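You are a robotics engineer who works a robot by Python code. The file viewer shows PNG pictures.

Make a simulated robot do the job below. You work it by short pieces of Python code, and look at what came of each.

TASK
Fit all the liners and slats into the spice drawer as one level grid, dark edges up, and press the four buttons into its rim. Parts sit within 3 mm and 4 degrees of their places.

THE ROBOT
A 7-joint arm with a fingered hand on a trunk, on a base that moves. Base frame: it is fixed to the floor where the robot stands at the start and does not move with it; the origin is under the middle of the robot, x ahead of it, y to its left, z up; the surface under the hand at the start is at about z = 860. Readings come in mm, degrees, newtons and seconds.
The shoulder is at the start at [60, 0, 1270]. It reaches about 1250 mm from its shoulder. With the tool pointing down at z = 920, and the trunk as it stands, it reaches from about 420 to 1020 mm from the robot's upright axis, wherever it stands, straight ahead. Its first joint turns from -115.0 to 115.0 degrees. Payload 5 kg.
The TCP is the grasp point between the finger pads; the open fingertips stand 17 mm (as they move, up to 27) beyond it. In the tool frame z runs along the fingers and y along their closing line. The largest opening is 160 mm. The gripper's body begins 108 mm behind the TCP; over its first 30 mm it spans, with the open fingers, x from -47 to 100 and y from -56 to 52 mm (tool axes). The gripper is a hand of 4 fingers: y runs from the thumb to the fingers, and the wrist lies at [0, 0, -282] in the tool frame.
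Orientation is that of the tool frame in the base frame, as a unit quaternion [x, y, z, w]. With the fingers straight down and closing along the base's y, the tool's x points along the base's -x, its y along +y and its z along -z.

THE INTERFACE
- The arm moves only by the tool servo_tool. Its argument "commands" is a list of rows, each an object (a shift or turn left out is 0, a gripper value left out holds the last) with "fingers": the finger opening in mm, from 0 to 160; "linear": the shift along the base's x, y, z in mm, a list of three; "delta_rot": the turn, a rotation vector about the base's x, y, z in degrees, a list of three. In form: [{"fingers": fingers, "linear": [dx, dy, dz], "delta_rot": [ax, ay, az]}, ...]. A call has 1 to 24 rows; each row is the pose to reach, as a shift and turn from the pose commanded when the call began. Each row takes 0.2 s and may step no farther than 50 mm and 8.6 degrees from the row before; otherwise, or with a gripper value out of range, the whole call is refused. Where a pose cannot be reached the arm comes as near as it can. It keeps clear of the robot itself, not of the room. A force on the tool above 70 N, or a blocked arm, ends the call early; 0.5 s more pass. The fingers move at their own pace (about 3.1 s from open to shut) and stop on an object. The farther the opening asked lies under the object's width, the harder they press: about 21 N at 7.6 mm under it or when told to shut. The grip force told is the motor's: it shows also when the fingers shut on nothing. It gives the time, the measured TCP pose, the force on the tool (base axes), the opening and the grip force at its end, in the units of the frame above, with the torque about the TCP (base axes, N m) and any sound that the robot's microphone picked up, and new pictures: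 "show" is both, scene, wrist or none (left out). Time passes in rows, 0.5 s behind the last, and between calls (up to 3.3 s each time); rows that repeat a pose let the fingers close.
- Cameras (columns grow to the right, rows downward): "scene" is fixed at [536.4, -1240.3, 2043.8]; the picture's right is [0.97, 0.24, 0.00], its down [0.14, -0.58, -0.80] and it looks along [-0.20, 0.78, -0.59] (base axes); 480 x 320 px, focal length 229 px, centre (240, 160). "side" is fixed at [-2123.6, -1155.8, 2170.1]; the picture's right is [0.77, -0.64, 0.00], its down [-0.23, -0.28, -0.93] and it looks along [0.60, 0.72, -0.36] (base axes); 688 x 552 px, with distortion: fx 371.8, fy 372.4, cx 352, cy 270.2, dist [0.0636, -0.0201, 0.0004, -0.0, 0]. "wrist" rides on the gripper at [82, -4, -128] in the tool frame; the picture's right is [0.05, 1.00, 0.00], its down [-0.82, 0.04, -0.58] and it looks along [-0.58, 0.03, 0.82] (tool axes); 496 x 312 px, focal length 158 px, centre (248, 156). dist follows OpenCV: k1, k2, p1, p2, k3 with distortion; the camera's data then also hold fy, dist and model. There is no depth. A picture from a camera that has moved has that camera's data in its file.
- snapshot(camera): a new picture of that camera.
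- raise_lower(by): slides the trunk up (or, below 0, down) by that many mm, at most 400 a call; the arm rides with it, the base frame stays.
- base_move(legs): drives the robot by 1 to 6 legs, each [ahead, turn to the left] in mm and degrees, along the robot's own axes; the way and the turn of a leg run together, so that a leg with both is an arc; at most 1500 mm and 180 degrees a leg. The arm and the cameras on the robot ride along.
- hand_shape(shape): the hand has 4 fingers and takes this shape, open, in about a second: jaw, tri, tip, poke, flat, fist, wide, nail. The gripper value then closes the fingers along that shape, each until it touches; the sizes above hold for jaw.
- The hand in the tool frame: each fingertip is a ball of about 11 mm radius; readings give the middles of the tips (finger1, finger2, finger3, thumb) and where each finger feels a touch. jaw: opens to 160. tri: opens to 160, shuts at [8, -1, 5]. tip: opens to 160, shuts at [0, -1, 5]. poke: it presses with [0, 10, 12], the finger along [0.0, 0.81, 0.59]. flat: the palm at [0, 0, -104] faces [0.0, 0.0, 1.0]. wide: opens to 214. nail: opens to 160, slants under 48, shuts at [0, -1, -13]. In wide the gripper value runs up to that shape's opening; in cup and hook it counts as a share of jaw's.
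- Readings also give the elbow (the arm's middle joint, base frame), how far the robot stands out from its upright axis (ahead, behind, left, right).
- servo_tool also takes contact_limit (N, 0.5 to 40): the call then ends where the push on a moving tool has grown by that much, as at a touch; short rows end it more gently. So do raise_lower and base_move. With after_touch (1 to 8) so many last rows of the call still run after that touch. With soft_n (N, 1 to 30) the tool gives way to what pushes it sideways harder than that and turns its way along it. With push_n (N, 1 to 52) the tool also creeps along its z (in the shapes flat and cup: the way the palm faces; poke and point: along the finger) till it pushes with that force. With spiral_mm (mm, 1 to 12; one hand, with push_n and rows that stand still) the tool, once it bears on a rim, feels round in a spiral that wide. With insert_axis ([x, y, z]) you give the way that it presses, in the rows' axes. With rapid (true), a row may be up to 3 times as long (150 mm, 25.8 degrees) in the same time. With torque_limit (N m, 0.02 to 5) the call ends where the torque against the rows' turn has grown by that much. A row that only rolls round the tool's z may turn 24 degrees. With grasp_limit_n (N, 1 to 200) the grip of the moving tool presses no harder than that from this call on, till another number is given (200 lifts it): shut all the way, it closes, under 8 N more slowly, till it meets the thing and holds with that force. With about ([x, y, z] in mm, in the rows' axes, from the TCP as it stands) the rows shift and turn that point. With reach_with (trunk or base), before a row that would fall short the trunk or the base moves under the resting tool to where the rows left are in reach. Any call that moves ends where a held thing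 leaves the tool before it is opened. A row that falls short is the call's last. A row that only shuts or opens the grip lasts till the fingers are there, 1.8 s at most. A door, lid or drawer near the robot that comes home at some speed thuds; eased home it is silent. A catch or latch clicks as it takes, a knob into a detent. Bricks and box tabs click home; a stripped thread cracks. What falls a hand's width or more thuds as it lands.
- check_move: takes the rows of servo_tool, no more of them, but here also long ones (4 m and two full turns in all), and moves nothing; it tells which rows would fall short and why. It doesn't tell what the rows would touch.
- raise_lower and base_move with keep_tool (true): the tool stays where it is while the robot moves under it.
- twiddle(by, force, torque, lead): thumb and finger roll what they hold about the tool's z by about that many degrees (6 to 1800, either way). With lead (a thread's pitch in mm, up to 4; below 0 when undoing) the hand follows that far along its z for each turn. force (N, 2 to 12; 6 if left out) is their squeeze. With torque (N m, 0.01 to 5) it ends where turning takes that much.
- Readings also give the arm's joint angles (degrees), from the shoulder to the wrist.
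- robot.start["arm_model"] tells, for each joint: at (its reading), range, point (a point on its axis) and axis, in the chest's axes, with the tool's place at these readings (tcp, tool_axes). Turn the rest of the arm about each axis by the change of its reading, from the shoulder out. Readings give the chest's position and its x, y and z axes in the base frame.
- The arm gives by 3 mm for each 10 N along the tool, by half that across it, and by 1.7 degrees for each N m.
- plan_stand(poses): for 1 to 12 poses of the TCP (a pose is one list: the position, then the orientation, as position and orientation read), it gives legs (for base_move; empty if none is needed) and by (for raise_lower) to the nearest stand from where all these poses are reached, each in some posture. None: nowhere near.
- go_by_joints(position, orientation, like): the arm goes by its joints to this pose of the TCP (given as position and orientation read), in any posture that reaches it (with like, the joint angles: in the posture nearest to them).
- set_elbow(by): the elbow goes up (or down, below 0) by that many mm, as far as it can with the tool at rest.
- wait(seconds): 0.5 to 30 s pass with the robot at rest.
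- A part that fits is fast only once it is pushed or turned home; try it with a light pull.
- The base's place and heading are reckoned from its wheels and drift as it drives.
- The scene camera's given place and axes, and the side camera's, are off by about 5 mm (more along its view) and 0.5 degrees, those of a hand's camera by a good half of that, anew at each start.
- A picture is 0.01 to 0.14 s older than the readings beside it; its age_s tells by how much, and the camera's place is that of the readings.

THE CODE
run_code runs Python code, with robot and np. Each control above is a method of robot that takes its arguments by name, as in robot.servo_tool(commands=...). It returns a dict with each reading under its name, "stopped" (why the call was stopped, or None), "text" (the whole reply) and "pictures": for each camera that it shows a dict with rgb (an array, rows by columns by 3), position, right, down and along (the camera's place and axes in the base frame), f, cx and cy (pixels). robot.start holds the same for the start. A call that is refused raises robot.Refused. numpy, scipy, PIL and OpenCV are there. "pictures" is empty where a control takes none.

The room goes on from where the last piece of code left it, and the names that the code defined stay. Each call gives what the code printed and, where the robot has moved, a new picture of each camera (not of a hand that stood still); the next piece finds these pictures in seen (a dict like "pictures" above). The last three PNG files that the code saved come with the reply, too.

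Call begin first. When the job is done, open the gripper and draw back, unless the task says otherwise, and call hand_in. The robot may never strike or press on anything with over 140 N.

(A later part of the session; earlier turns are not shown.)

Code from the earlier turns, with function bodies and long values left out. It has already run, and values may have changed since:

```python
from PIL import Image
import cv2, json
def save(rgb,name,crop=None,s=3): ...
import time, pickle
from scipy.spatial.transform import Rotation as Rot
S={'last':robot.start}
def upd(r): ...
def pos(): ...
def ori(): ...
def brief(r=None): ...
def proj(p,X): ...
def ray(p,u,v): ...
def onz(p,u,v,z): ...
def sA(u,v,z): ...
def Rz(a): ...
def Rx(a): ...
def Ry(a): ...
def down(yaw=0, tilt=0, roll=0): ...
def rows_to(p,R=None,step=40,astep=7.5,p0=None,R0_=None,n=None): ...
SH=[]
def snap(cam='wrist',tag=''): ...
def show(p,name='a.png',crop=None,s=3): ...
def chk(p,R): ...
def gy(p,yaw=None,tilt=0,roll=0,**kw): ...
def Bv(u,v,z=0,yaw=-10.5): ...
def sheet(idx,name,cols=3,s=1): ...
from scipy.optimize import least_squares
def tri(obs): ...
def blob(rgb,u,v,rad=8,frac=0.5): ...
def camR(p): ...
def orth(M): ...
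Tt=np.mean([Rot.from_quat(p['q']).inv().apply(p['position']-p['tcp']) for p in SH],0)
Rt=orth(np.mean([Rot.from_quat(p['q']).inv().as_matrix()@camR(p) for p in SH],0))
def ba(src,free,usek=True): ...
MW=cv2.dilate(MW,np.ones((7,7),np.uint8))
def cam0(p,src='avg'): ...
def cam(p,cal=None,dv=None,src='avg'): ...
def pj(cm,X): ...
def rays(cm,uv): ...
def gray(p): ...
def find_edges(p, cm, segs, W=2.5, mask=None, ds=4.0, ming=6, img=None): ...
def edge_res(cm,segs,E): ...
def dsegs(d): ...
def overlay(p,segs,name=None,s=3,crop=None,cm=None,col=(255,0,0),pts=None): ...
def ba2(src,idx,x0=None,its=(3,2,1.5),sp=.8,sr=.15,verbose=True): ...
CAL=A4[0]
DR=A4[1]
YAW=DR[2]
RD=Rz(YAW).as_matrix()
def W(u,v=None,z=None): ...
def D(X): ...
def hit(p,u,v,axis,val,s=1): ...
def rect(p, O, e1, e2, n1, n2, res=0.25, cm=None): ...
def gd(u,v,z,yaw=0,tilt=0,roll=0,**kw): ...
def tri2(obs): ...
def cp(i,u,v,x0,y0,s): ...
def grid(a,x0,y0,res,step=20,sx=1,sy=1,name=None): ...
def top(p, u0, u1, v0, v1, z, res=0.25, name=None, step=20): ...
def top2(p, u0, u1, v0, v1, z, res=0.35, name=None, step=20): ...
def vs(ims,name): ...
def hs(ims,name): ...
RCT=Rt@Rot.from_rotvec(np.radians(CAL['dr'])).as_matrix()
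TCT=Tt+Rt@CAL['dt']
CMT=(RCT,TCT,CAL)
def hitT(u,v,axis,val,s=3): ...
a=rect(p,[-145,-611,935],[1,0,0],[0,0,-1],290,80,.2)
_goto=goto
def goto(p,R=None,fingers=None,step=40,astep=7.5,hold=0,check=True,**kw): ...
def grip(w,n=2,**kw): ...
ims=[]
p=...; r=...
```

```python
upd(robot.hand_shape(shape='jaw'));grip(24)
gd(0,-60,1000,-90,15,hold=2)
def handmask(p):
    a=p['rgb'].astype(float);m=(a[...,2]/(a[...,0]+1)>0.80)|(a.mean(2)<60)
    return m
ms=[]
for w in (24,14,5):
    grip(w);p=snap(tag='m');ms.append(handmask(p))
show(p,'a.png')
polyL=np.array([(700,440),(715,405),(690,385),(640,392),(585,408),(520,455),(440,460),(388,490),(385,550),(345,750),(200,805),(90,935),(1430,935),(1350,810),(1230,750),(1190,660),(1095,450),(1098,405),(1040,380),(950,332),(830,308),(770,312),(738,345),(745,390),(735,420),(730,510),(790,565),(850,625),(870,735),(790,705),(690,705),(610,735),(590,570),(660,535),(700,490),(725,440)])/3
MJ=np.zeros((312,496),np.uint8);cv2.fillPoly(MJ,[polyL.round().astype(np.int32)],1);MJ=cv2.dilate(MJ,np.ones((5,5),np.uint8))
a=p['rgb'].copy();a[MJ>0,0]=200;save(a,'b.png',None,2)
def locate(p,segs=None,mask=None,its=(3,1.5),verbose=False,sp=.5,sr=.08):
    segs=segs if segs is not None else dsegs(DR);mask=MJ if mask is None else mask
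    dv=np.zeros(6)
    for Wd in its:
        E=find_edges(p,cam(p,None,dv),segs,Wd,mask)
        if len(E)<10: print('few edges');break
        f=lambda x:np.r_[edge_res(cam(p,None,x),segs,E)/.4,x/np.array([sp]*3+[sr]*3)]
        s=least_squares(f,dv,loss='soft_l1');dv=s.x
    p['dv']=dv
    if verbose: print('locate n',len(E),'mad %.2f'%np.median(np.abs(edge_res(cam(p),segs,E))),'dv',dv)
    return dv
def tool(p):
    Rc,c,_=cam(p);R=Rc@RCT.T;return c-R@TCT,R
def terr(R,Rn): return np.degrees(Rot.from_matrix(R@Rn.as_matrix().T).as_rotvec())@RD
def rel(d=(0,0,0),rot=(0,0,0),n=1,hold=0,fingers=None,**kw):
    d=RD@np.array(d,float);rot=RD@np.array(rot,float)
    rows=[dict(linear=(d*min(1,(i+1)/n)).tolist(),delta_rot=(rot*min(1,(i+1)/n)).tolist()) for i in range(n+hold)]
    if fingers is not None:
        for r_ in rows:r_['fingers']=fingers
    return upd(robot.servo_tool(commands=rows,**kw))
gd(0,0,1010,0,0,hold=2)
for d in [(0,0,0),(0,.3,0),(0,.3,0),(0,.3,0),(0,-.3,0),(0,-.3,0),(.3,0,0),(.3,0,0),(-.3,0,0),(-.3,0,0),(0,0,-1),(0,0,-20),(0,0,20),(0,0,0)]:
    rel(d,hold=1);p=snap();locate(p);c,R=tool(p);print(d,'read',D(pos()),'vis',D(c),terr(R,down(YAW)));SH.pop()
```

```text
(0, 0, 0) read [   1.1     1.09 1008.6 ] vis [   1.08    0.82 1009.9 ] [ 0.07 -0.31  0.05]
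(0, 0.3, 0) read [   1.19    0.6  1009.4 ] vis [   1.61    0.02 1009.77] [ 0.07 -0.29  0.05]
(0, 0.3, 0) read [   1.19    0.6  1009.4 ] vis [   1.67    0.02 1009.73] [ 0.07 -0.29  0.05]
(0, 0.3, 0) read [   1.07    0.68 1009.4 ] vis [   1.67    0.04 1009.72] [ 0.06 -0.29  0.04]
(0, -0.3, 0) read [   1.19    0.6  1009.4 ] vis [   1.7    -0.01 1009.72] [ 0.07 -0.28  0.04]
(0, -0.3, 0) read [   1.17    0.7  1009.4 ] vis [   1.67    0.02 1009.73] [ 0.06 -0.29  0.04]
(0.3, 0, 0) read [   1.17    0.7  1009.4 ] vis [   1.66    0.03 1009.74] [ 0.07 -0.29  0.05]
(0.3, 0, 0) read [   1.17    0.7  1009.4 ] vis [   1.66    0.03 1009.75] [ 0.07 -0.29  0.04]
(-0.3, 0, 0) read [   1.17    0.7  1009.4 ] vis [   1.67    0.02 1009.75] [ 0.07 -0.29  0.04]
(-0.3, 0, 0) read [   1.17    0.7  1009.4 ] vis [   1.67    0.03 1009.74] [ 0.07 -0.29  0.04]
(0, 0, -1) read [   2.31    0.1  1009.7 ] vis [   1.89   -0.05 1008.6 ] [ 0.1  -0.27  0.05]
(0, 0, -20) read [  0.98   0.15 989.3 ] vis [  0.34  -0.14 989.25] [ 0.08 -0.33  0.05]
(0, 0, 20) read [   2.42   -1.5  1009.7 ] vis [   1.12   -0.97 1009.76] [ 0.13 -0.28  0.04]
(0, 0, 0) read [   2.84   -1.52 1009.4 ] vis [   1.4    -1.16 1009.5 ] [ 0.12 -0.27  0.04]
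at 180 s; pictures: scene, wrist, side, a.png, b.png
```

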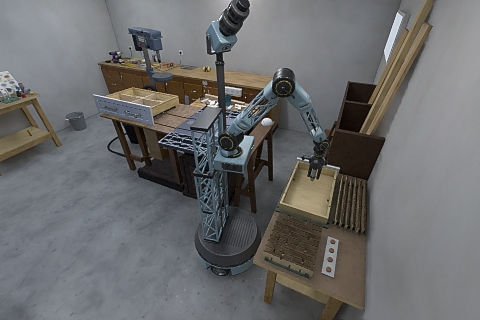

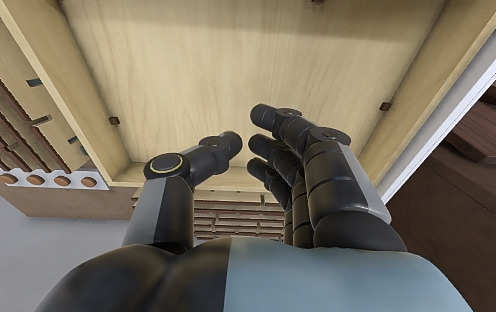

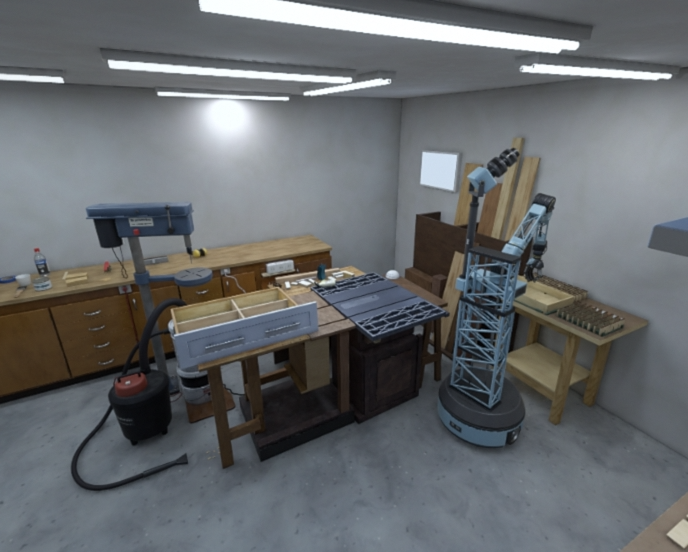

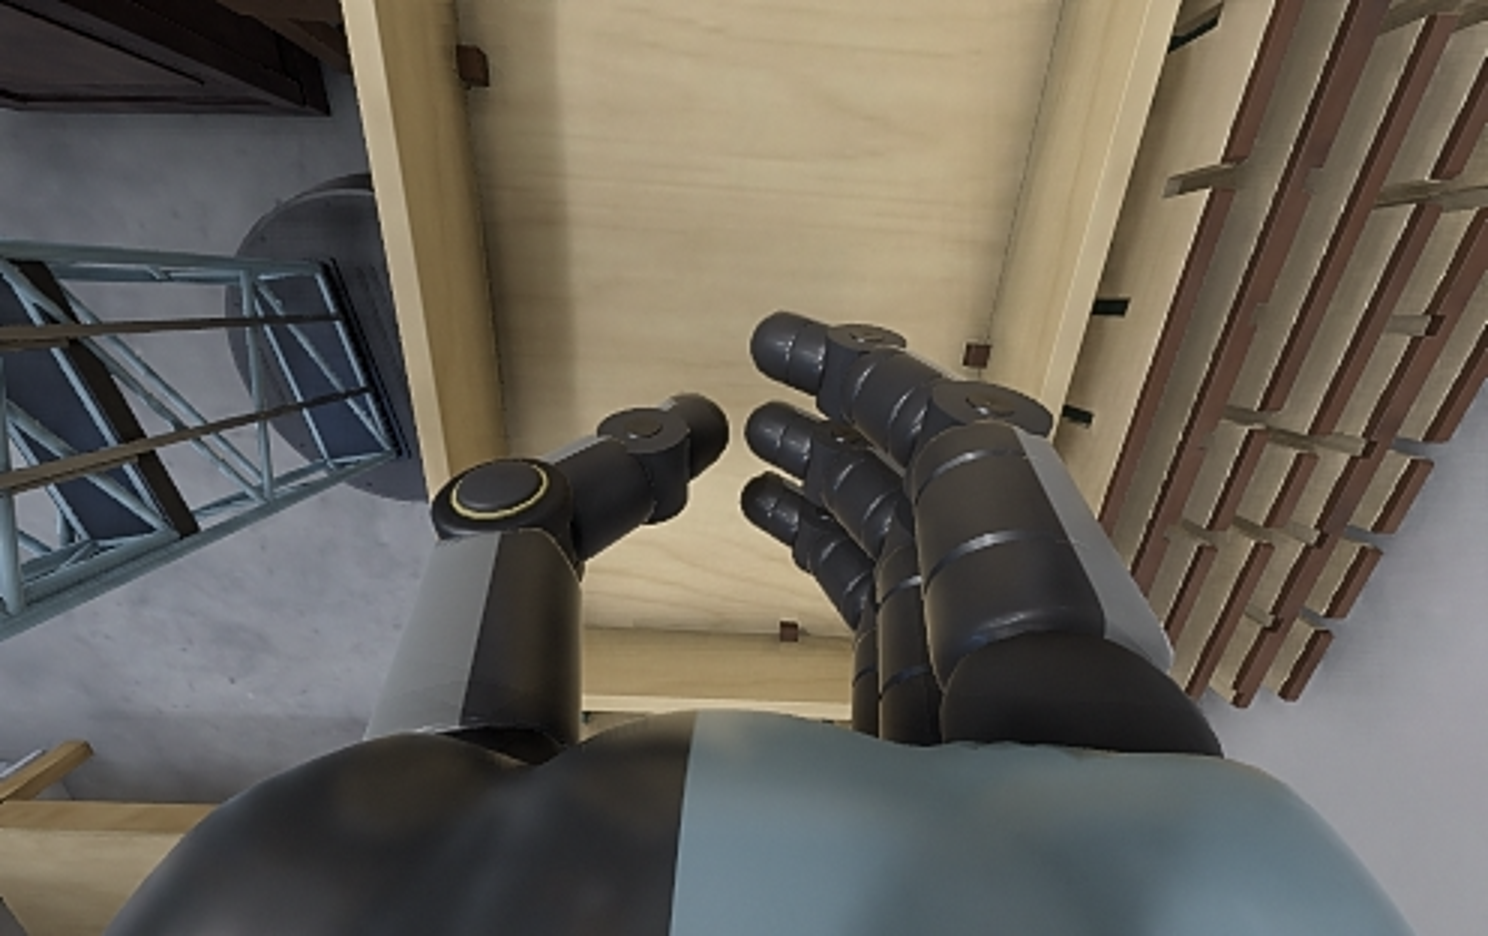

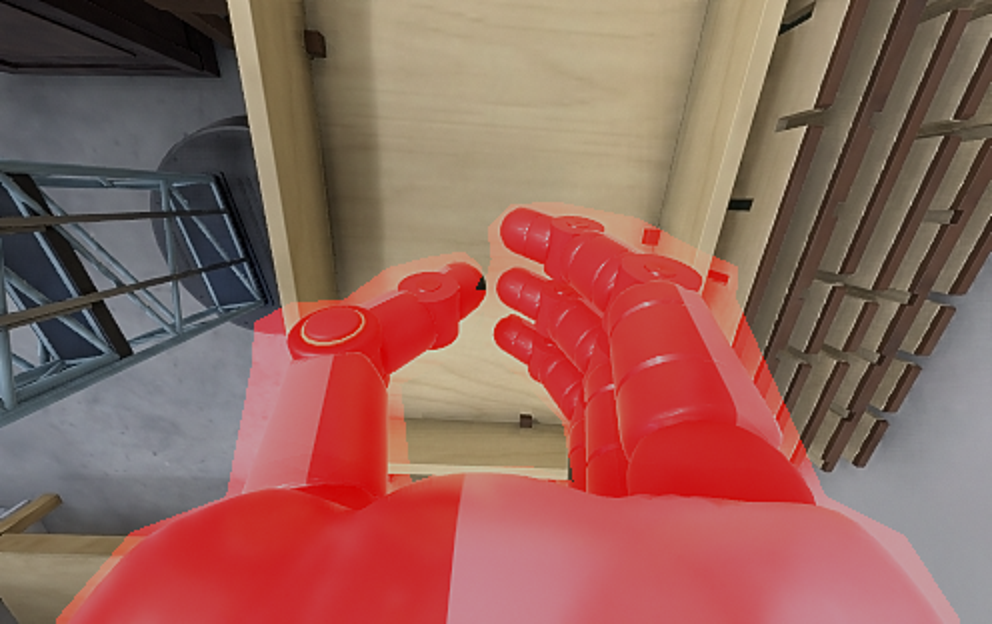

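```python
def vis():
    p=snap();locate(p);SH.pop();c,R=tool(p);return D(c),terr(R,down(S['yaw']))
def seq(L,fingers=None,**kw):
    rows=[]
    for x in L:
        x=np.r_[x,np.zeros(6)][:6];rows.append(dict(linear=(RD@x[:3]).tolist(),delta_rot=(RD@x[3:]).tolist()))
        if fingers is not None: rows[-1]['fingers']=fingers
    return upd(robot.servo_tool(commands=rows,**kw))
c0,e0=vis()
def test(L):
    global c0,e0
    seq(L);c,e=vis();print(L[-1],len(L),'moved',c-c0,e-e0,'at',c);c0,e0=c,e
for k in range(5): test([(0,.5,0)]*2)
for k in range(3): test([(0,-1,0)]*2)
for k in range(3): test([(1,0,0)]*2)
for k in range(3): test([(-1,0,0)]*2)
for dy in (0,0,.3,.3,.3,-.3,-.3,-.3): test([(0,0,6),(0,dy,6),(0,dy,3),(0,dy,0),(0,dy,0)])
```

```text
(0, 0.5, 0) 2 moved [ 0.09  0.07 -0.05] [-0.  0.  0.] at [   1.51   -1.08 1009.44]
(0, 0.5, 0) 2 moved [ 0.24  2.04 -0.18] [-0.09 -0.   -0.  ] at [   1.74    0.96 1009.26]
(0, 0.5, 0) 2 moved [ 0.02 -0.16  0.05] [ 0.01 -0.01 -0.01] at [   1.76    0.8  1009.32]
(0, 0.5, 0) 2 moved [-0.41  0.98 -1.21] [ 0.03 -0.03  0.03] at [   1.35    1.78 1008.11]
(0, 0.5, 0) 2 moved [ 0.13 -0.3   1.01] [ 0.03  0.02 -0.01] at [   1.48    1.47 1009.12]
(0, -1, 0) 2 moved [-0.38 -1.1  -0.24] [-0.02 -0.01  0.01] at [   1.09    0.37 1008.88]
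(0, -1, 0) 2 moved [-0.1   0.09  0.06] [-0.01 -0.01  0.01] at [   0.99    0.46 1008.94]
(0, -1, 0) 2 moved [-0.27 -1.09 -0.28] [ 0.    0.   -0.01] at [   0.72   -0.63 1008.66]
(1, 0, 0) 2 moved [ 1.7  -0.78 -0.24] [ 0.02  0.05 -0.01] at [   2.42   -1.41 1008.42]
(1, 0, 0) 2 moved [ 0.57  0.32 -0.  ] [ 0.03 -0.03  0.02] at [   2.99   -1.09 1008.42]
(1, 0, 0) 2 moved [ 1.5  -0.   -0.15] [-0.06  0.01 -0.02] at [   4.49   -1.09 1008.26]
(-1, 0, 0) 2 moved [-1.31  0.22 -0.16] [ 0.07 -0.01  0.02] at [   3.18   -0.87 1008.1 ]
(-1, 0, 0) 2 moved [-0.98 -0.17  0.92] [-0.04 -0.03 -0.01] at [   2.2    -1.05 1009.02]
(-1, 0, 0) 2 moved [-0.79  0.44 -0.27] [ 0.03  0.03 -0.01] at [   1.41   -0.61 1008.76]
(0, 0, 0) 5 moved [-0.01 -0.39 -0.06] [-0.01  0.05 -0.  ] at [   1.4   -1.  1008.7]
(0, 0, 0) 5 moved [0.19 0.15 0.08] [0.   0.01 0.  ] at [   1.59   -0.84 1008.78]
(0, 0.3, 0) 5 moved [ 0.14  0.27 -0.41] [-0.01 -0.01  0.  ] at [   1.73   -0.57 1008.37]
(0, 0.3, 0) 5 moved [-0.32  0.14  1.06] [-0.03 -0.01  0.01] at [   1.41   -0.43 1009.43]
(0, 0.3, 0) 5 moved [ 0.26  0.8  -1.05] [ 0.06 -0.04  0.01] at [   1.67    0.37 1008.38]
(0, -0.3, 0) 5 moved [ 0.07 -0.19  1.3 ] [-0.04 -0.    0.01] at [   1.74    0.18 1009.68]
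(0, -0.3, 0) 5 moved [ 0.02  0.02 -0.11] [-0.01  0.03 -0.  ] at [   1.76    0.2  1009.57]
(0, -0.3, 0) 5 moved [-0.07 -1.37 -0.35] [ 0.03 -0.04  0.01] at [   1.69   -1.17 1009.22]
at 196 s; pictures: scene, wrist, side
```

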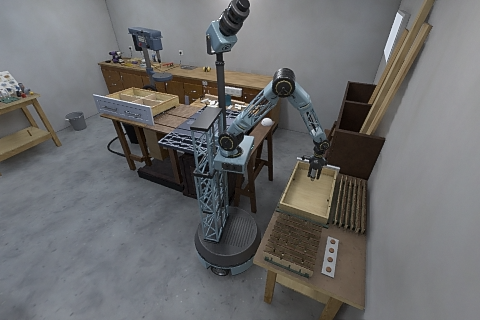

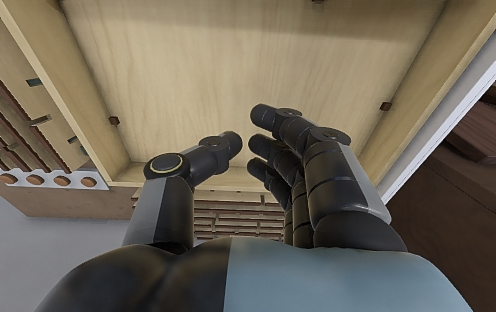

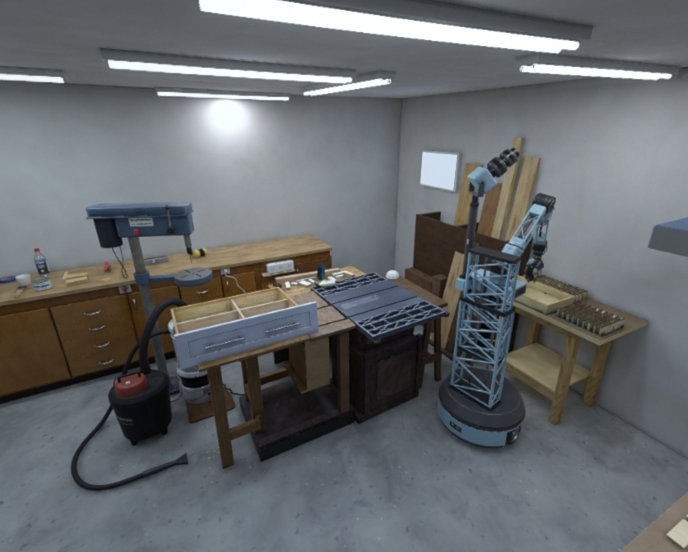

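```python
def chroma(p):
    if 'ch' not in p:
        a=p['rgb'].astype(float);p['ch']=(a[...,0]-a[...,1])/(a.sum(2)+30)*400
    return p['ch']
UP=[-82.3,-34.2,16.,72.3];VQ=[-177,-121,-68,-8,46,112,168.5]
# strips: axis, centre, half length, thickness, gaps (along) on (-side,+side)
RK={}
tops={0:[-72.3,34.2],1:[],3:[-82.3,-34.2,72.3],4:[34.2],5:UP,7:[-82.3,-34.2,72.3],8:[-34.2]}
for i in range(9):
    g=(tops[i],tops[i]) if i in tops else ([],UP if i==6 else [-x for x in UP])
    RK['A%d'%i]=dict(c=np.array([.6,-318.3-36.1*i,922.5]),ang=0.,L=132.7,t=7.7 if i in tops else 12.,g=g)
tb={0:[46],2:[-112,-46,121],3:[-121,-68,46,112],5:[-177,-121,-68,46,112,168.5]}
for i in range(6):
    g=(tb[i],tb[i]) if i in tb else ((VQ+[-234,234],[]) if i==1 else ([],VQ+[-234,234]))
    RK['B%d'%i]=dict(c=np.array([200.3+31*i,-11 if i==2 else 0,922.5]),ang=90.,L=232.7 if i in tb else 239.6,t=7.7 if i in tb else 12.,g=g)
def spans(L,g,m=7):
    pts=[-L+2]+[x for c in sorted(g) for x in (c-m,c+m)]+[L-2]
    return [(a,b) for a,b in zip(pts[::2],pts[1::2]) if b-a>6]
def ssegs(st,camc,hb=1.5,ends=False,frame=W):
    # camc: camera centre in same frame as st
    R=st.get('R'); R=Rz(st['ang']).as_matrix() if R is None else R
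    e,n,zz=R.T;out=[];Rf=frame(np.eye(3))-frame(np.zeros(3))
    for sg,g in zip((-1,1),st['g']):
        near=((camc-st['c'])@n)*sg>st['t']/2
        o=st['c']+sg*n*st['t']/2-(zz*hb if near else 0)
        for a,b in spans(st['L'],g): out.append((frame(o+a*e),frame(o+b*e),1,(-sg*n)@Rf))
    return out
def fitrack(keys,idx):
    def mk(x):
        o={}
        for j,k in enumerate(keys):
            st=dict(RK[k]);n=Rz(st['ang']).apply([0,1,0]);st['c']=st['c']+n*x[3+4*j]+[0,0,x[4+4*j]];st['ang']+=x[5+4*j];st['t']=x[0] if st['t']<10 else x[1];o[k]=st
        return o
    x=np.r_[7.7,12,1.5,np.zeros(4*len(keys))];dvs=np.zeros(6*len(idx))
    x=np.r_[x,dvs];nx=3+4*len(keys)
    for Wd in (2,1.5):
        o=mk(x);cc={i:D(cam(SH[i])[1]) for i in idx};RKs=o
        def sg(o,i,x): return [s for k in keys for s in ssegs(o[k],cc[i],x[2])]
        EE=[find_edges(SH[i],cam(SH[i],None,x[nx+6*a:nx+6*a+6]),sg(o,i,x),Wd,MW,ds=8,ming=4,img=chroma(SH[i])) for a,i in enumerate(idx)]
        def res(x):
            o=mk(x);r=[]
            for a,i in enumerate(idx):
                s=sg(o,i,x)
                if len(s)==len(S0[a]): r.append(edge_res(cam(SH[i],None,x[nx+6*a:nx+6*a+6]),s,EE[a])/.4)
            return np.r_[np.concatenate(r),x[3:nx]/3,x[nx:]/np.tile([.4,.4,.4,.06,.06,.06],len(idx))]
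        S0=[sg(o,i,x) for i in idx]
        s=least_squares(res,x,loss='soft_l1',max_nfev=8);x=s.x
    print('t',x[:3],'mad',np.median(np.abs(s.fun))*.4)
    o=mk(x)
    for k in keys: print(k,o[k]['c'],round(o[k]['ang'],2))
    return o
t0=time.time()
oa=fitrack(['A%d'%i for i in range(9)],[16,17,19,20,21,22,24,25]);print(time.time()-t0)
ob=fitrack(['B%d'%i for i in range(6)],[28,29,32,33,34,35,36,37,38]);print(time.time()-t0)
```

```text
t [ 8.64 12.88  2.6 ] mad 0.20571411925819835
A0 [   0.6  -319.03  924.43] -0.07
A1 [   0.6  -354.58  923.33] -0.0
A2 [   0.6  -390.69  923.17] -0.01
A3 [   0.6  -427.1   924.14] -0.02
A4 [   0.6  -463.22  923.66] -0.03
A5 [   0.6  -499.54  923.04] -0.03
A6 [   0.6  -536.08  922.42] -0.07
A7 [   0.6  -572.71  921.55] -0.03
A8 [   0.6  -609.62  920.4 ] -0.01
17.56941533088684
t [ 9.52 13.47  0.52] mad 0.1691516877945813
B0 [200.6   -0.   924.15] 89.99
B1 [232.38  -0.   921.74] 89.93
B2 [262.29 -11.   925.28] 89.94
B3 [295.45  -0.   918.44] 90.0
B4 [324.45  -0.   923.05] 90.0
B5 [355.52  -0.   922.83] 90.0
33.49656581878662
at 196 s; pictures: none, as the robot has not moved
```

```python
for i in range(9): RK['A%d'%i]['c'][1]=-318.5-36.15*i
def linefit(p,st,cm=None,frame=W,mask=None,Wd=(4,2),verbose=True,hb=1.5):
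    cm=cm or cam(p);mask=MJ if mask is None else mask
    cc=D(cm[1]) if frame is W else cm[1]
    R0_=st.get('R');R0_=Rz(st['ang']).as_matrix() if R0_ is None else R0_
    def mk(x):
        s=dict(st);s['c']=st['c']+R0_[:,1]*x[0];s['R']=R0_@Rz(x[1]).as_matrix();s['t']=st['t']+x[2];return s
    x=np.zeros(3)
    for w in Wd:
        E=find_edges(p,cm,ssegs(mk(x),cc,hb,frame=frame),w,mask,ds=3,ming=3,img=chroma(p))
        s=least_squares(lambda x:np.r_[edge_res(cm,ssegs(mk(x),cc,hb,frame=frame),E)/.3,x/[3,1,1]],x,loss='soft_l1');x=s.x
    if verbose: print('line: off %.2f yaw %.2f dt %.2f n %d mad %.2f'%(*x,len(E),np.median(np.abs(s.fun))*.3))
    return x,mk(x)
st=RK['A6']
grip(17)
gd(3,-400,1010,0,0);gd(3,st['c'][1],955,0,0,hold=2)
p=snap();x,s=linefit(p,st);print(D(tool(p)[0]),terr(tool(p)[1],down(YAW)),s['c'])
overlay(p,ssegs(s,D(cam(p)[1])),'a.png',s=5,crop=(110,0,390,250))
```

```text
line: off -0.42 yaw -0.02 dt 0.51 n 105 mad 0.26
[   2.92 -537.91  953.87] [-0.29 -0.01  0.13] [   0.6  -535.82  922.5 ]
at 201 s; pictures: scene, wrist, side, a.png
```

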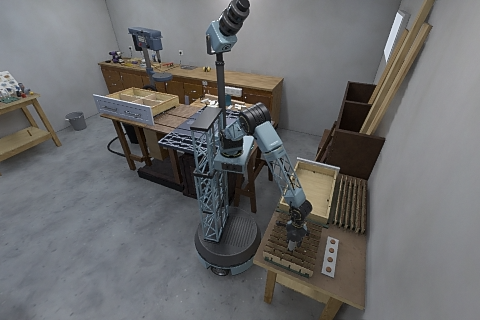

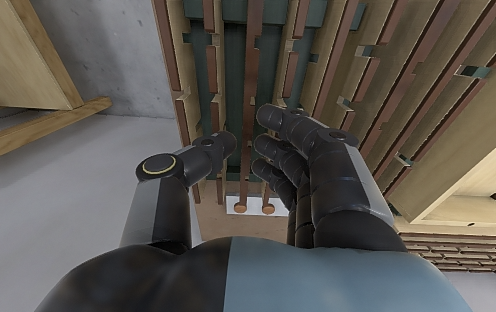

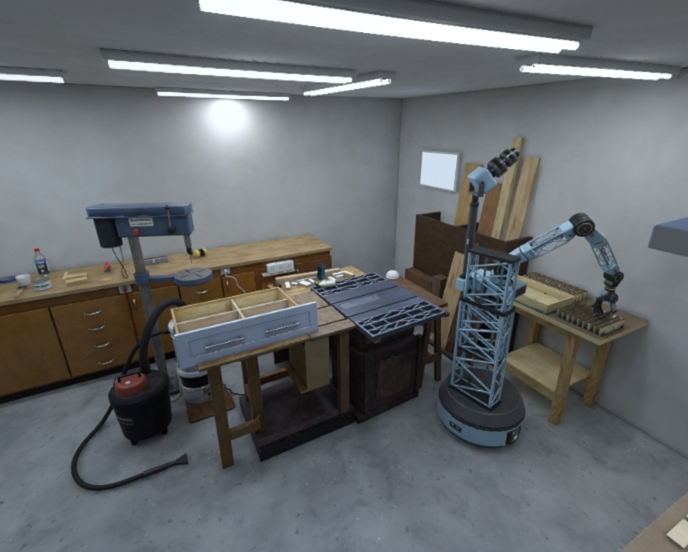

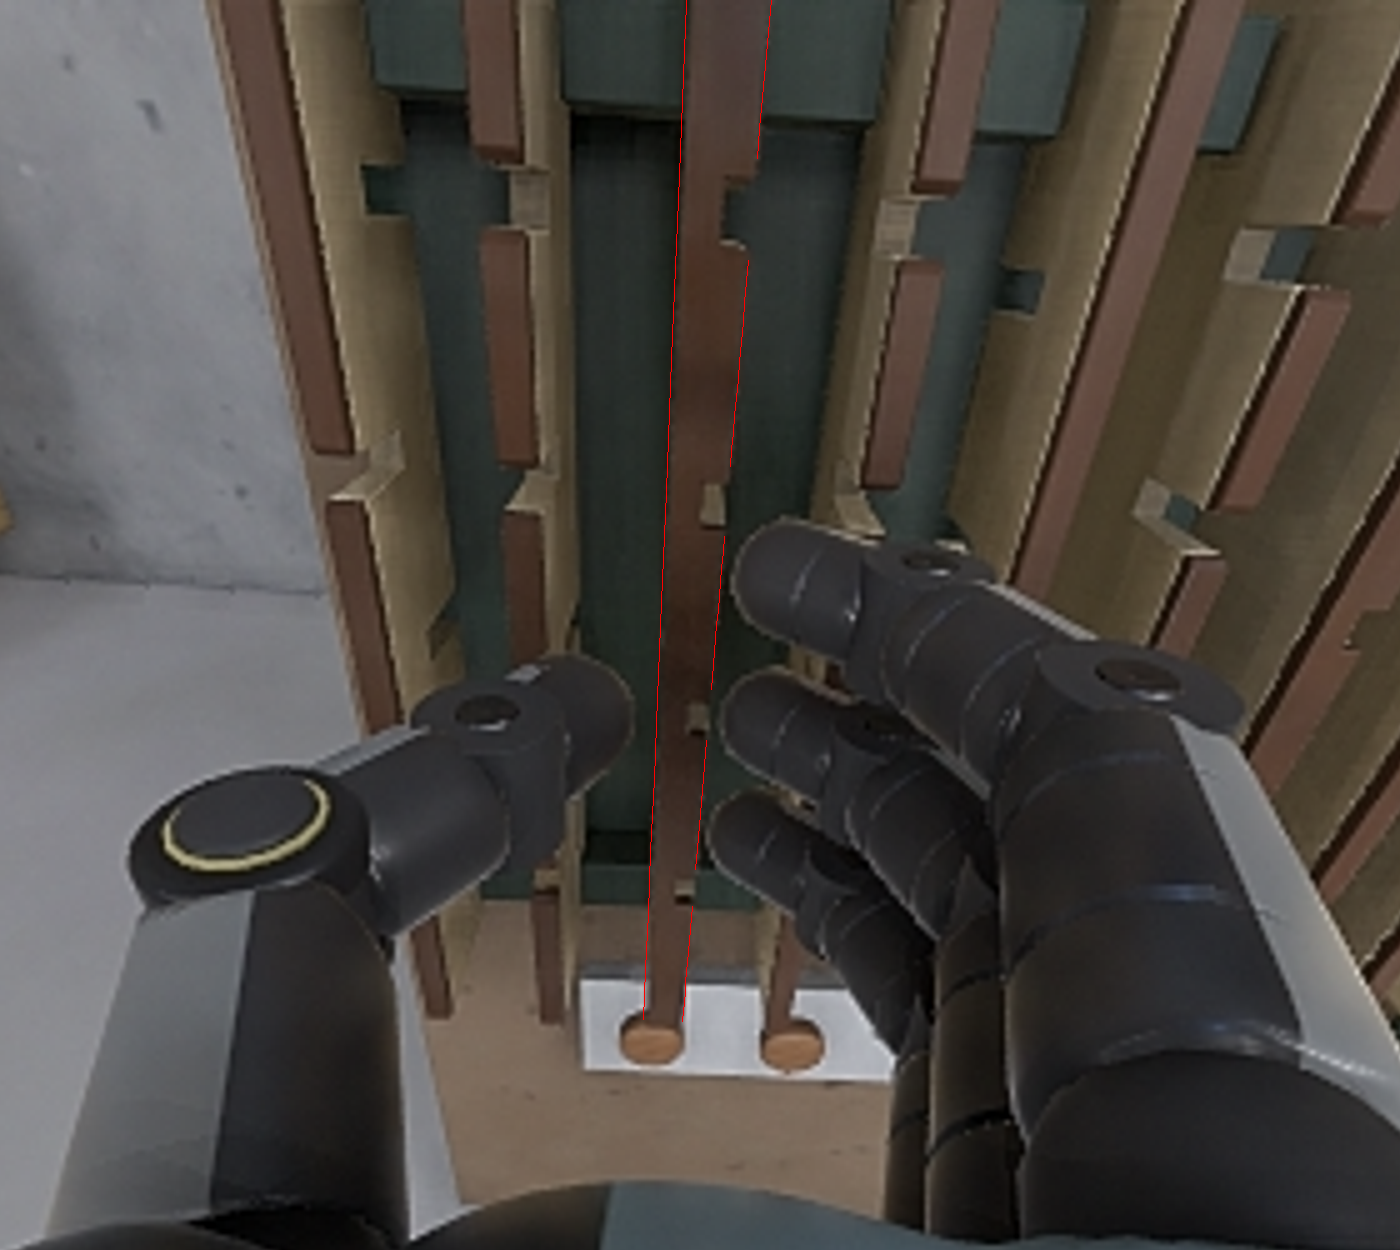

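```python
rel((0,2.0,-12),n=2,hold=1)
p=snap();x,s=linefit(p,st);print(D(tool(p)[0]),s['c'])
r=rel((0,0,920-tool(p)[0][2]),n=12,contact_limit=3);print(r['text'])
p=snap();print(D(tool(p)[0]));show(p,'a.png',(110,0,390,250),5)
```

```text
line: off -0.68 yaw -0.14 dt 0.67 n 98 mad 0.22
[   1.82 -534.91  941.83] [   0.6  -536.08  922.5 ]
t: 203.5
position: [639.7, -484.6, 933.6]
orientation: [0.097, 0.995, -0.002, 0.0]
contact_force: [0.0, 0.3, -0.4]
ft_torque: [0.03, -0.01, -0.02]
grip_width: 16.5
grasp_force: 0.0
shape: jaw
fingertips: [[29.7, 19.4, 5.7], [-0.3, 19.2, 6.5], [-29.6, 19.2, 6.1], [-0.5, -20.7, 4.0]]
joint angles: [58.9, 47.0, 17.0, 102.3, -23.0, 34.0, -106.8]
elbow: [391.1, -332.9, 1577.1]
joints allow a turn about the tool's z of: [350.0, -90.0]
trunk travel left (down, up): [-620.0, 370.0]
robot x, y, heading: [116.0, 0.4, -0.1]
stands out: [591.0, 310.0, 350.0, 562.0]
chest position: [117.6, -1.2, 1264.0]
chest axes: [[1.0, -0.0016, -0.0001], [0.0016, 1.0, 0.0002], [0.0001, -0.0002, 1.0]]
stopped in row 6: the force on the tool changed by as much as was asked; the commanded pose now lies on the row's line, as far along as the tool got
[   2.13 -533.05  933.62]
at 203 s; pictures: scene, wrist, side, a.png
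```

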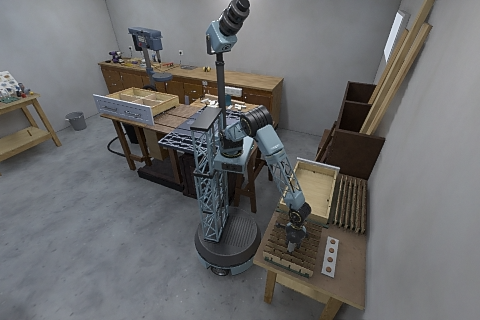

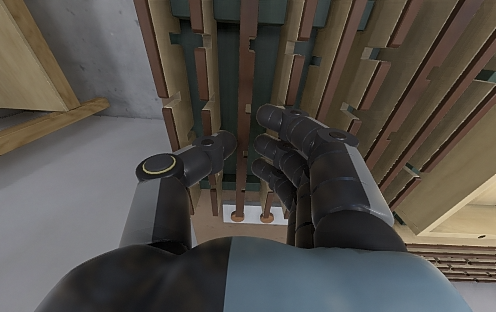

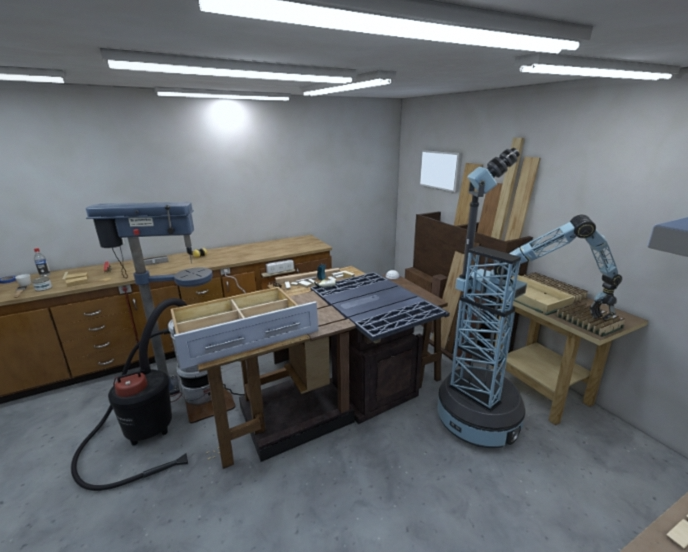

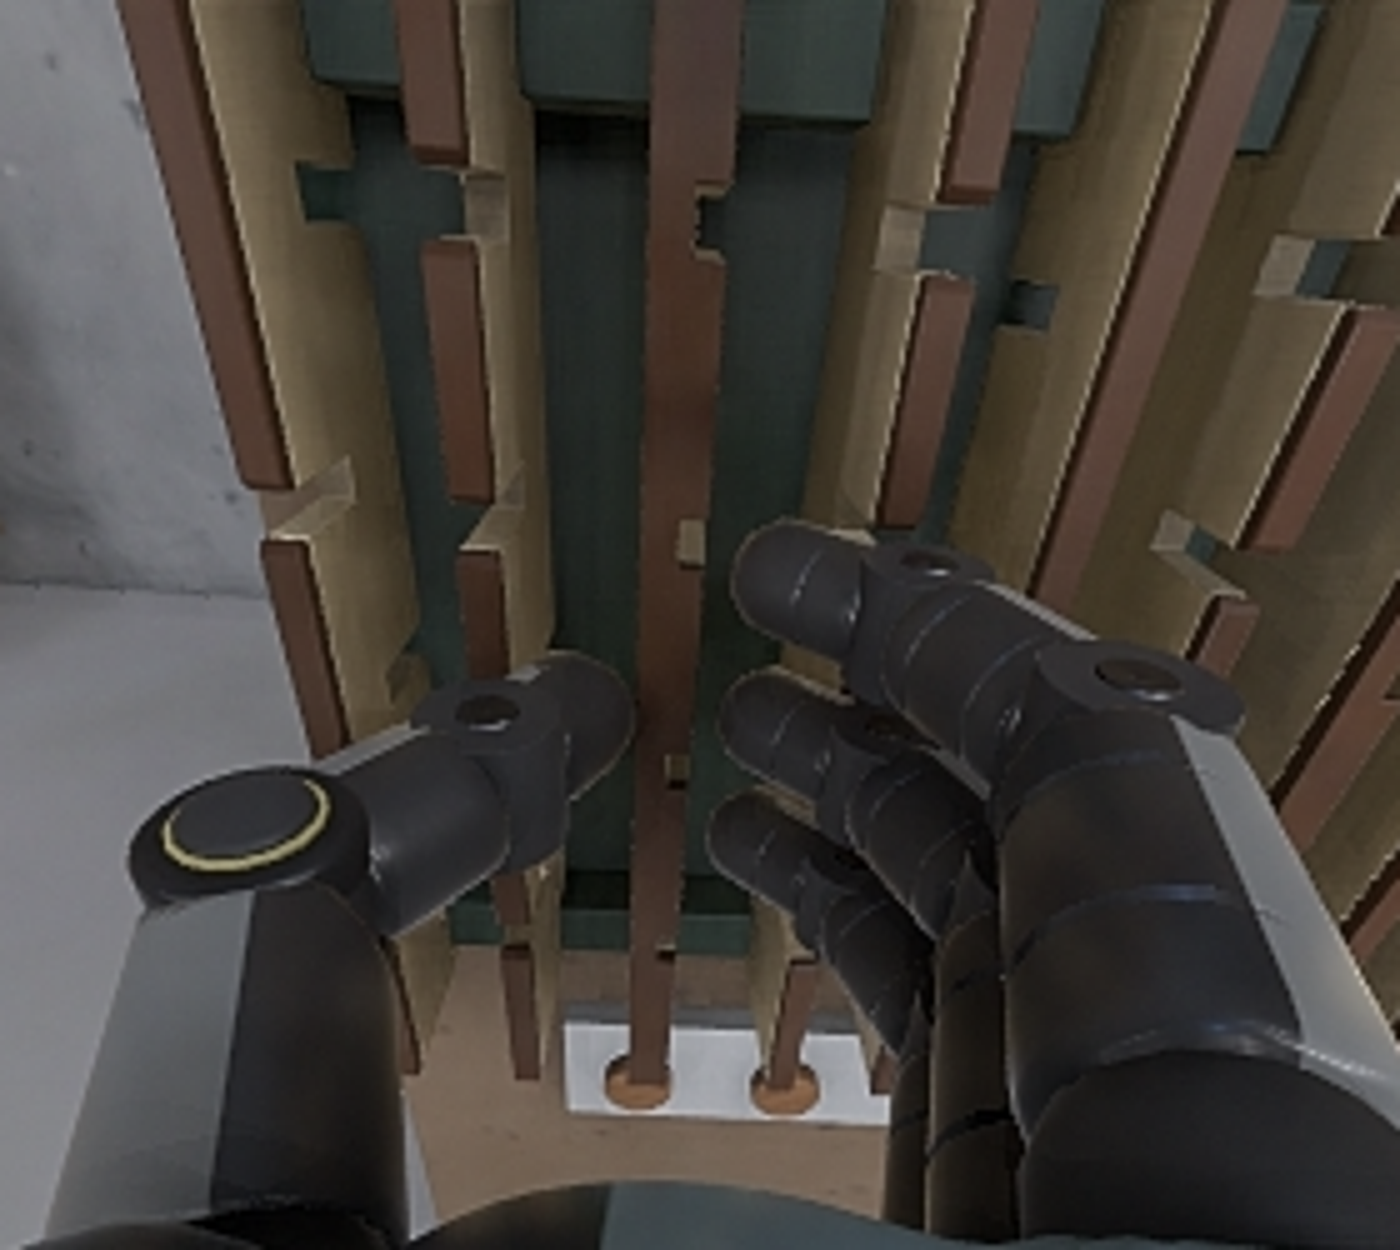

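```python
def touch(r=None):
    r=r or S['last'];return [l for l in r['text'].split('\n') if 'touch' in l or 'sound' in l or 'hear' in l or 'mean' in l]
def FD(r=None):
    r=r or S['last'];return np.array(r['contact_force'])@RD
def relA(st,nb=()):
    p=snap();SH.pop();x,s=linefit(p,st,verbose=False);c,R=tool(p);c=D(c);n=s['R'][:,1]
    off=(c-s['c'])@n
    return off,c,x,[round(linefit(p,RK[k],verbose=False)[0][0]-x[0],1) for k in nb],p
grip(13.5)
for k in range(3):
    off,c,x,nb,p=relA(st,('A5','A7'));print('off %.2f'%off,c,nb,FD())
    if abs(off)<.5: break
    rel((0,-off*.7,0),hold=1)
for k in range(7):
    r=rel((0,0,-1.5),hold=2);off,c,x,nb,p=relA(st,('A5','A7'));print('off %.2f'%off,c,x[0].round(1),nb,FD(),r['grip_width'],touch())
    if FD()[2]>7: break
print(r['text']);show(p,'a.png',(110,0,390,250),5)
```

```text
off 2.11 [   1.46 -532.92  933.99] [np.float64(3.6), np.float64(-1.1)] [ 1.08 -0.3  -0.4 ]
off 1.88 [   1.26 -534.03  934.05] [np.float64(4.4), np.float64(0.0)] [-0.16 -0.24 -0.4 ]
off 0.26 [   2.18 -536.17  934.61] [np.float64(4.8), np.float64(-0.2)] [ 0.92  0.49 -0.6 ]
off 0.04 [   1.46 -535.75  933.1 ] -0.4 [np.float64(-0.1), np.float64(-0.7)] [-0.86 -0.27  0.5 ] 14.1 ['mean force: [0.02, -0.18, 0.08]']
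off -0.23 [   3.45 -535.98  930.96] -0.4 [np.float64(-0.1), np.float64(-1.8)] [0.82 0.47 1.1 ] 14.1 ['mean force: [0.13, 0.11, 0.07]']
off 0.49 [   2.07 -534.95  930.4 ] -0.0 [np.float64(0.0), np.float64(-1.8)] [ 0.24 -0.16 -0.3 ] 14.0 ['mean force: [0.01, 0.03, 0.32]', 'touch: [-, -, [-29.7, 36.3, 3.7], -]']
off 0.23 [   2.14 -535.26  929.53] -0.1 [np.float64(0.0), np.float64(-2.6)] [-0.94 -0.9   1.2 ] 13.8 ['mean force: [-0.12, -0.39, 1.82]', 'touch: [[29.1, 36.4, 3.7], [-0.3, 35.9, 3.1], -, -]']
off -0.49 [   1.43 -536.25  928.07] -0.4 [np.float64(0.5), np.float64(-3.3)] [ 0.55 -1.22  2.9 ] 13.6 ['mean force: [0.0, -0.96, 3.0]', 'touch: [[27.8, 35.8, 2.6], [-0.2, 35.9, 2.0], [-30.6, 35.9, 2.4], -]']
off -0.16 [   1.47 -536.02  927.72] -0.5 [np.float64(0.6), np.float64(-3.0)] [ 0.39 -1.96  4.9 ] 13.6 ['mean force: [-1.35, -1.88, 4.97]', 'touch: [[28.2, 36.2, 1.8], [-0.1, 36.2, 2.4], [-29.9, 37.0, 1.2], -]']
off -0.28 [   1.41 -537.5   927.27] -1.8 [np.float64(5.3), np.float64(1.2)] [-0.57 -3.27  8.1 ] 12.2 ['mean force: [-1.83, -2.77, 7.24]', 'touch: [[28.3, 38.8, 0.9], [0.0, 37.3, 0.7], [-29.7, 37.9, 0.9], -]']
t: 210.7
position: [637.5, -489.6, 927.4]
orientation: [0.097, 0.995, 0.0, 0.0]
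contact_force: [-1.2, -3.1, 8.1]
mean force: [-1.83, -2.77, 7.24]
ft_torque: [0.26, -0.06, 0.03]
grip_width: 12.2
grasp_force: 0.0
shape: jaw
fingertips: [[30.2, 16.7, 7.0], [0.0, 17.3, 6.1], [-29.8, 16.3, 6.7], [0.0, -18.2, 3.8]]
touch: [[28.3, 38.8, 0.9], [0.0, 37.3, 0.7], [-29.7, 37.9, 0.9], -]
joint angles: [59.4, 47.8, 17.1, 101.8, -23.0, 33.8, -107.2]
elbow: [390.0, -334.3, 1569.8]
joints allow a turn about the tool's z of: [350.0, -90.0]
trunk travel left (down, up): [-620.0, 370.0]
robot x, y, heading: [116.0, 0.4, -0.1]
stands out: [589.0, 310.0, 350.0, 564.0]
chest position: [117.1, -1.0, 1264.0]
chest axes: [[1.0, -0.0017, 0.0003], [0.0017, 1.0, 0.0001], [-0.0003, -0.0001, 1.0]]
at 211 s; pictures: scene, wrist, side, a.png
```

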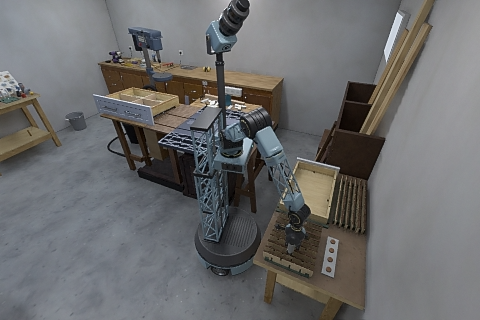

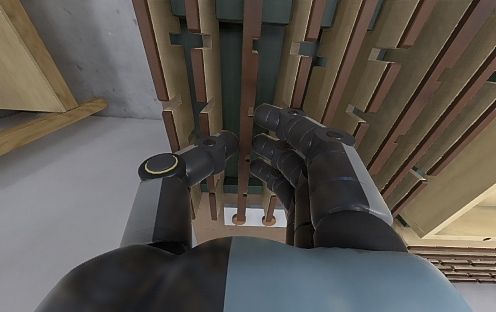

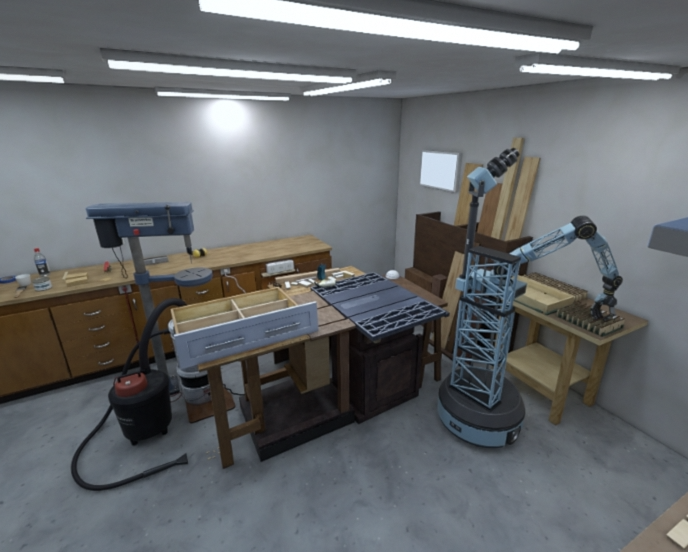

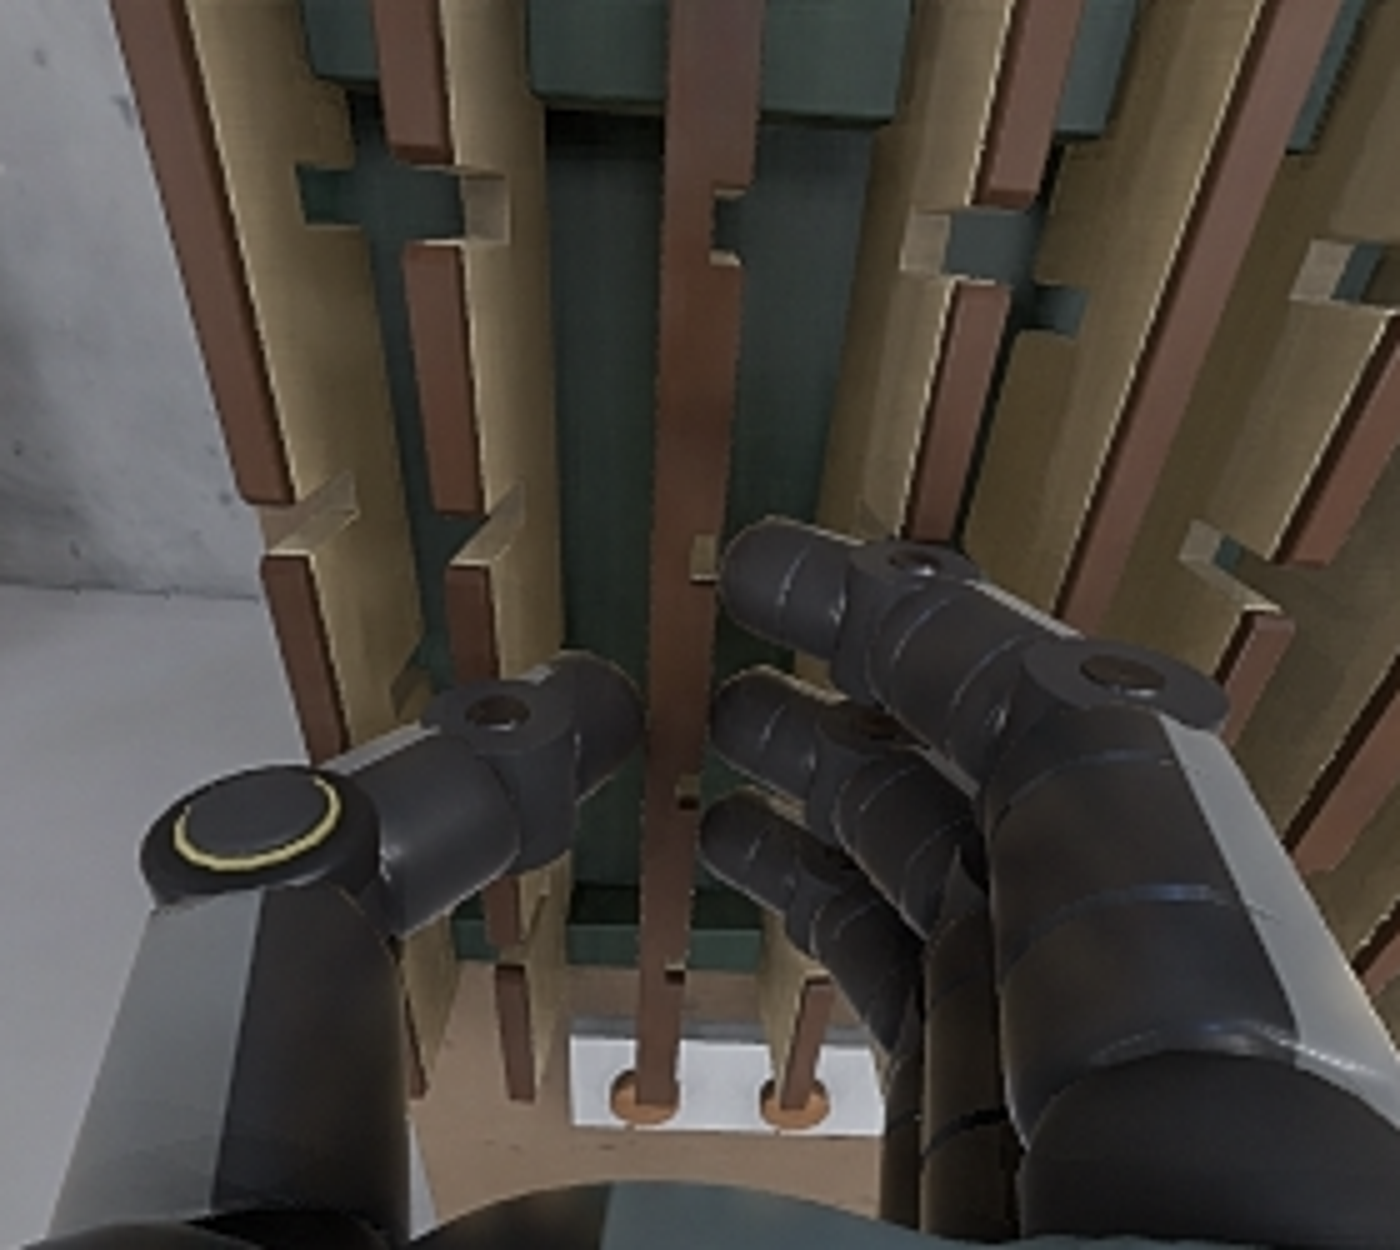

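```python
rel((0,0,25),n=2);grip(14)
rel((0,18.5,0),hold=1)
r=rel((0,0,-20),n=16,contact_limit=2);print(D(pos()),touch())
for k in range(4):
    r=rel((0,0,-.7),hold=2);p=snap();SH.pop();print(D(pos()),D(tool(p)[0]),touch(),r['fingertips'])
rel((0,0,30),n=2)
```

```text
[   3.74 -516.98  944.2 ] ['touch: [-, -, -, [-0.9, -22.0, 19.3]]']
[   1.81 -518.58  945.1 ] [   1.68 -518.32  945.51] ['mean force: [-0.01, -0.03, 1.2]', 'touch: [-, -, -, [-0.8, -21.1, 18.4]]'] [[29.1, 19.1, 5.7], [0.0, 16.7, 6.3], [-30.7, 16.1, 6.7], [0.0, -18.2, 3.8]]
[   2.42 -517.54  944.  ] [   2.2  -517.32  944.39] ['mean force: [1.27, -0.6, 2.84]', 'touch: [-, -, -, [-0.4, -22.4, 18.7]]'] [[29.1, 19.1, 5.7], [0.0, 16.7, 6.3], [-30.7, 16.1, 6.7], [0.0, -18.2, 3.8]]
[   2.44 -517.64  943.5 ] [   2.26 -517.47  943.99] ['mean force: [0.55, -0.26, 5.1]', 'touch: [-, -, -, [0.2, -22.2, 18.3]]'] [[29.1, 19.1, 5.7], [0.0, 16.7, 6.3], [-30.7, 16.1, 6.7], [0.0, -18.2, 3.8]]
[   2.52 -517.02  945.1 ] [   1.87 -516.98  944.88] ['mean force: [1.16, -0.52, 5.49]', 'touch: [-, -, -, [0.8, -23.1, 18.1]]'] [[29.1, 19.1, 5.7], [0.0, 16.7, 6.3], [-30.7, 16.1, 6.7], [0.0, -18.2, 3.8]]
at 220 s; pictures: scene, wrist, side
```

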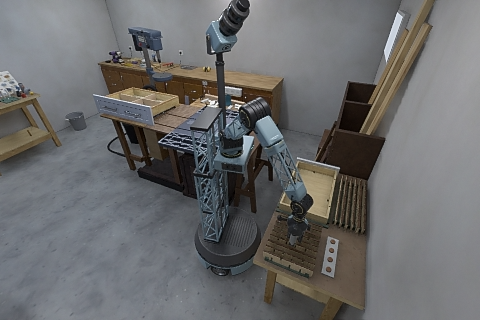

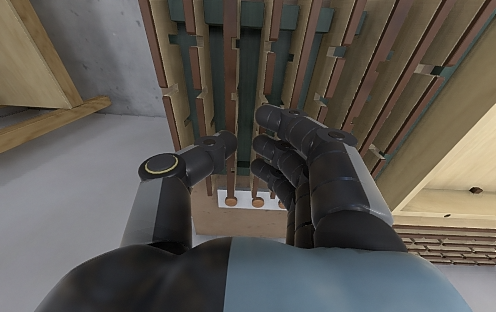

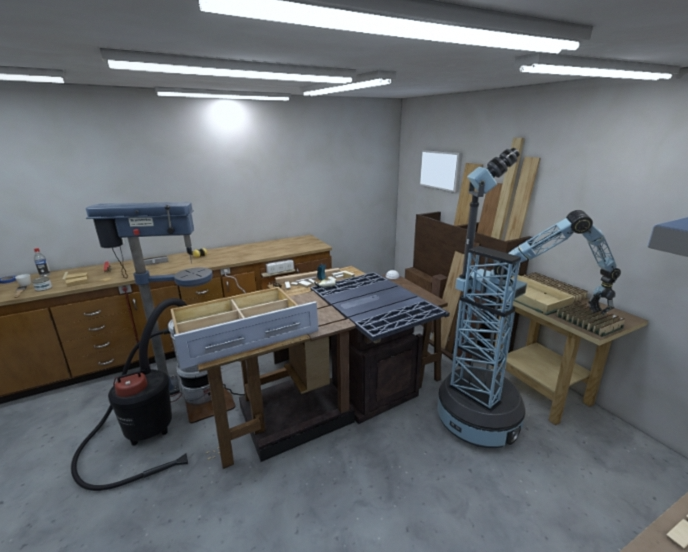

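```python
import re,ast
def tpts(r=None):
    r=r or S['last']
    for l in r['text'].split('\n'):
        if l.startswith('touch:'): return ast.literal_eval(re.sub(r'-(?=[,\]])','None',l[6:].strip()))
    return [None]*4
def probe(dz,lim=2):
    r=rel((0,0,-dz),n=min(24,int(dz/1.2)),contact_limit=lim)
    for k in range(2):
        r=rel((0,0,-.6),hold=2);p=snap();dv=locate(p);c,R=tool(p)
        print('read',D(pos()),'vis',D(c),FD().round(1),[(j,t,D(c+R@t).round(1).tolist()) for j,t in enumerate(tpts()) if t])
gd(0,-400,1000,0,0);gd(0,-223.6,965,0,0,hold=1);probe(22)
rel((0,0,20));gd(0,-100,960,0,0);gd(0,-100,905,0,0,hold=1);probe(24);rel((0,0,80),n=3)
```

```text
read [   0.11 -222.88  953.3 ] vis [  -0.62 -224.03  951.97] [ 0.1  0.3 -0.1] [(3, [3.9, -23.2, 19.1], [-4.5, -247.1, 932.7])]
read [  -0.01 -222.8   953.1 ] vis [  -0.36 -223.99  951.75] [ 0.5 -0.3  0.8] [(3, [3.5, -22.3, 19.2], [-3.8, -246.2, 932.4])]
read [  -0.38 -100.03  891.5 ] vis [ -0.12 -99.7  891.06] [-0.3 -1.2  2. ] [(3, [-1.6, -21.5, 18.7], [1.3, -121.2, 872.3])]
read [  -0.38 -100.03  891.5 ] vis [ -0.17 -99.71 891.05] [-0.1  0.2  3.2] [(3, [-1.8, -21.6, 18.6], [1.5, -121.3, 872.4])]
at 235 s; pictures: scene, wrist, side
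```

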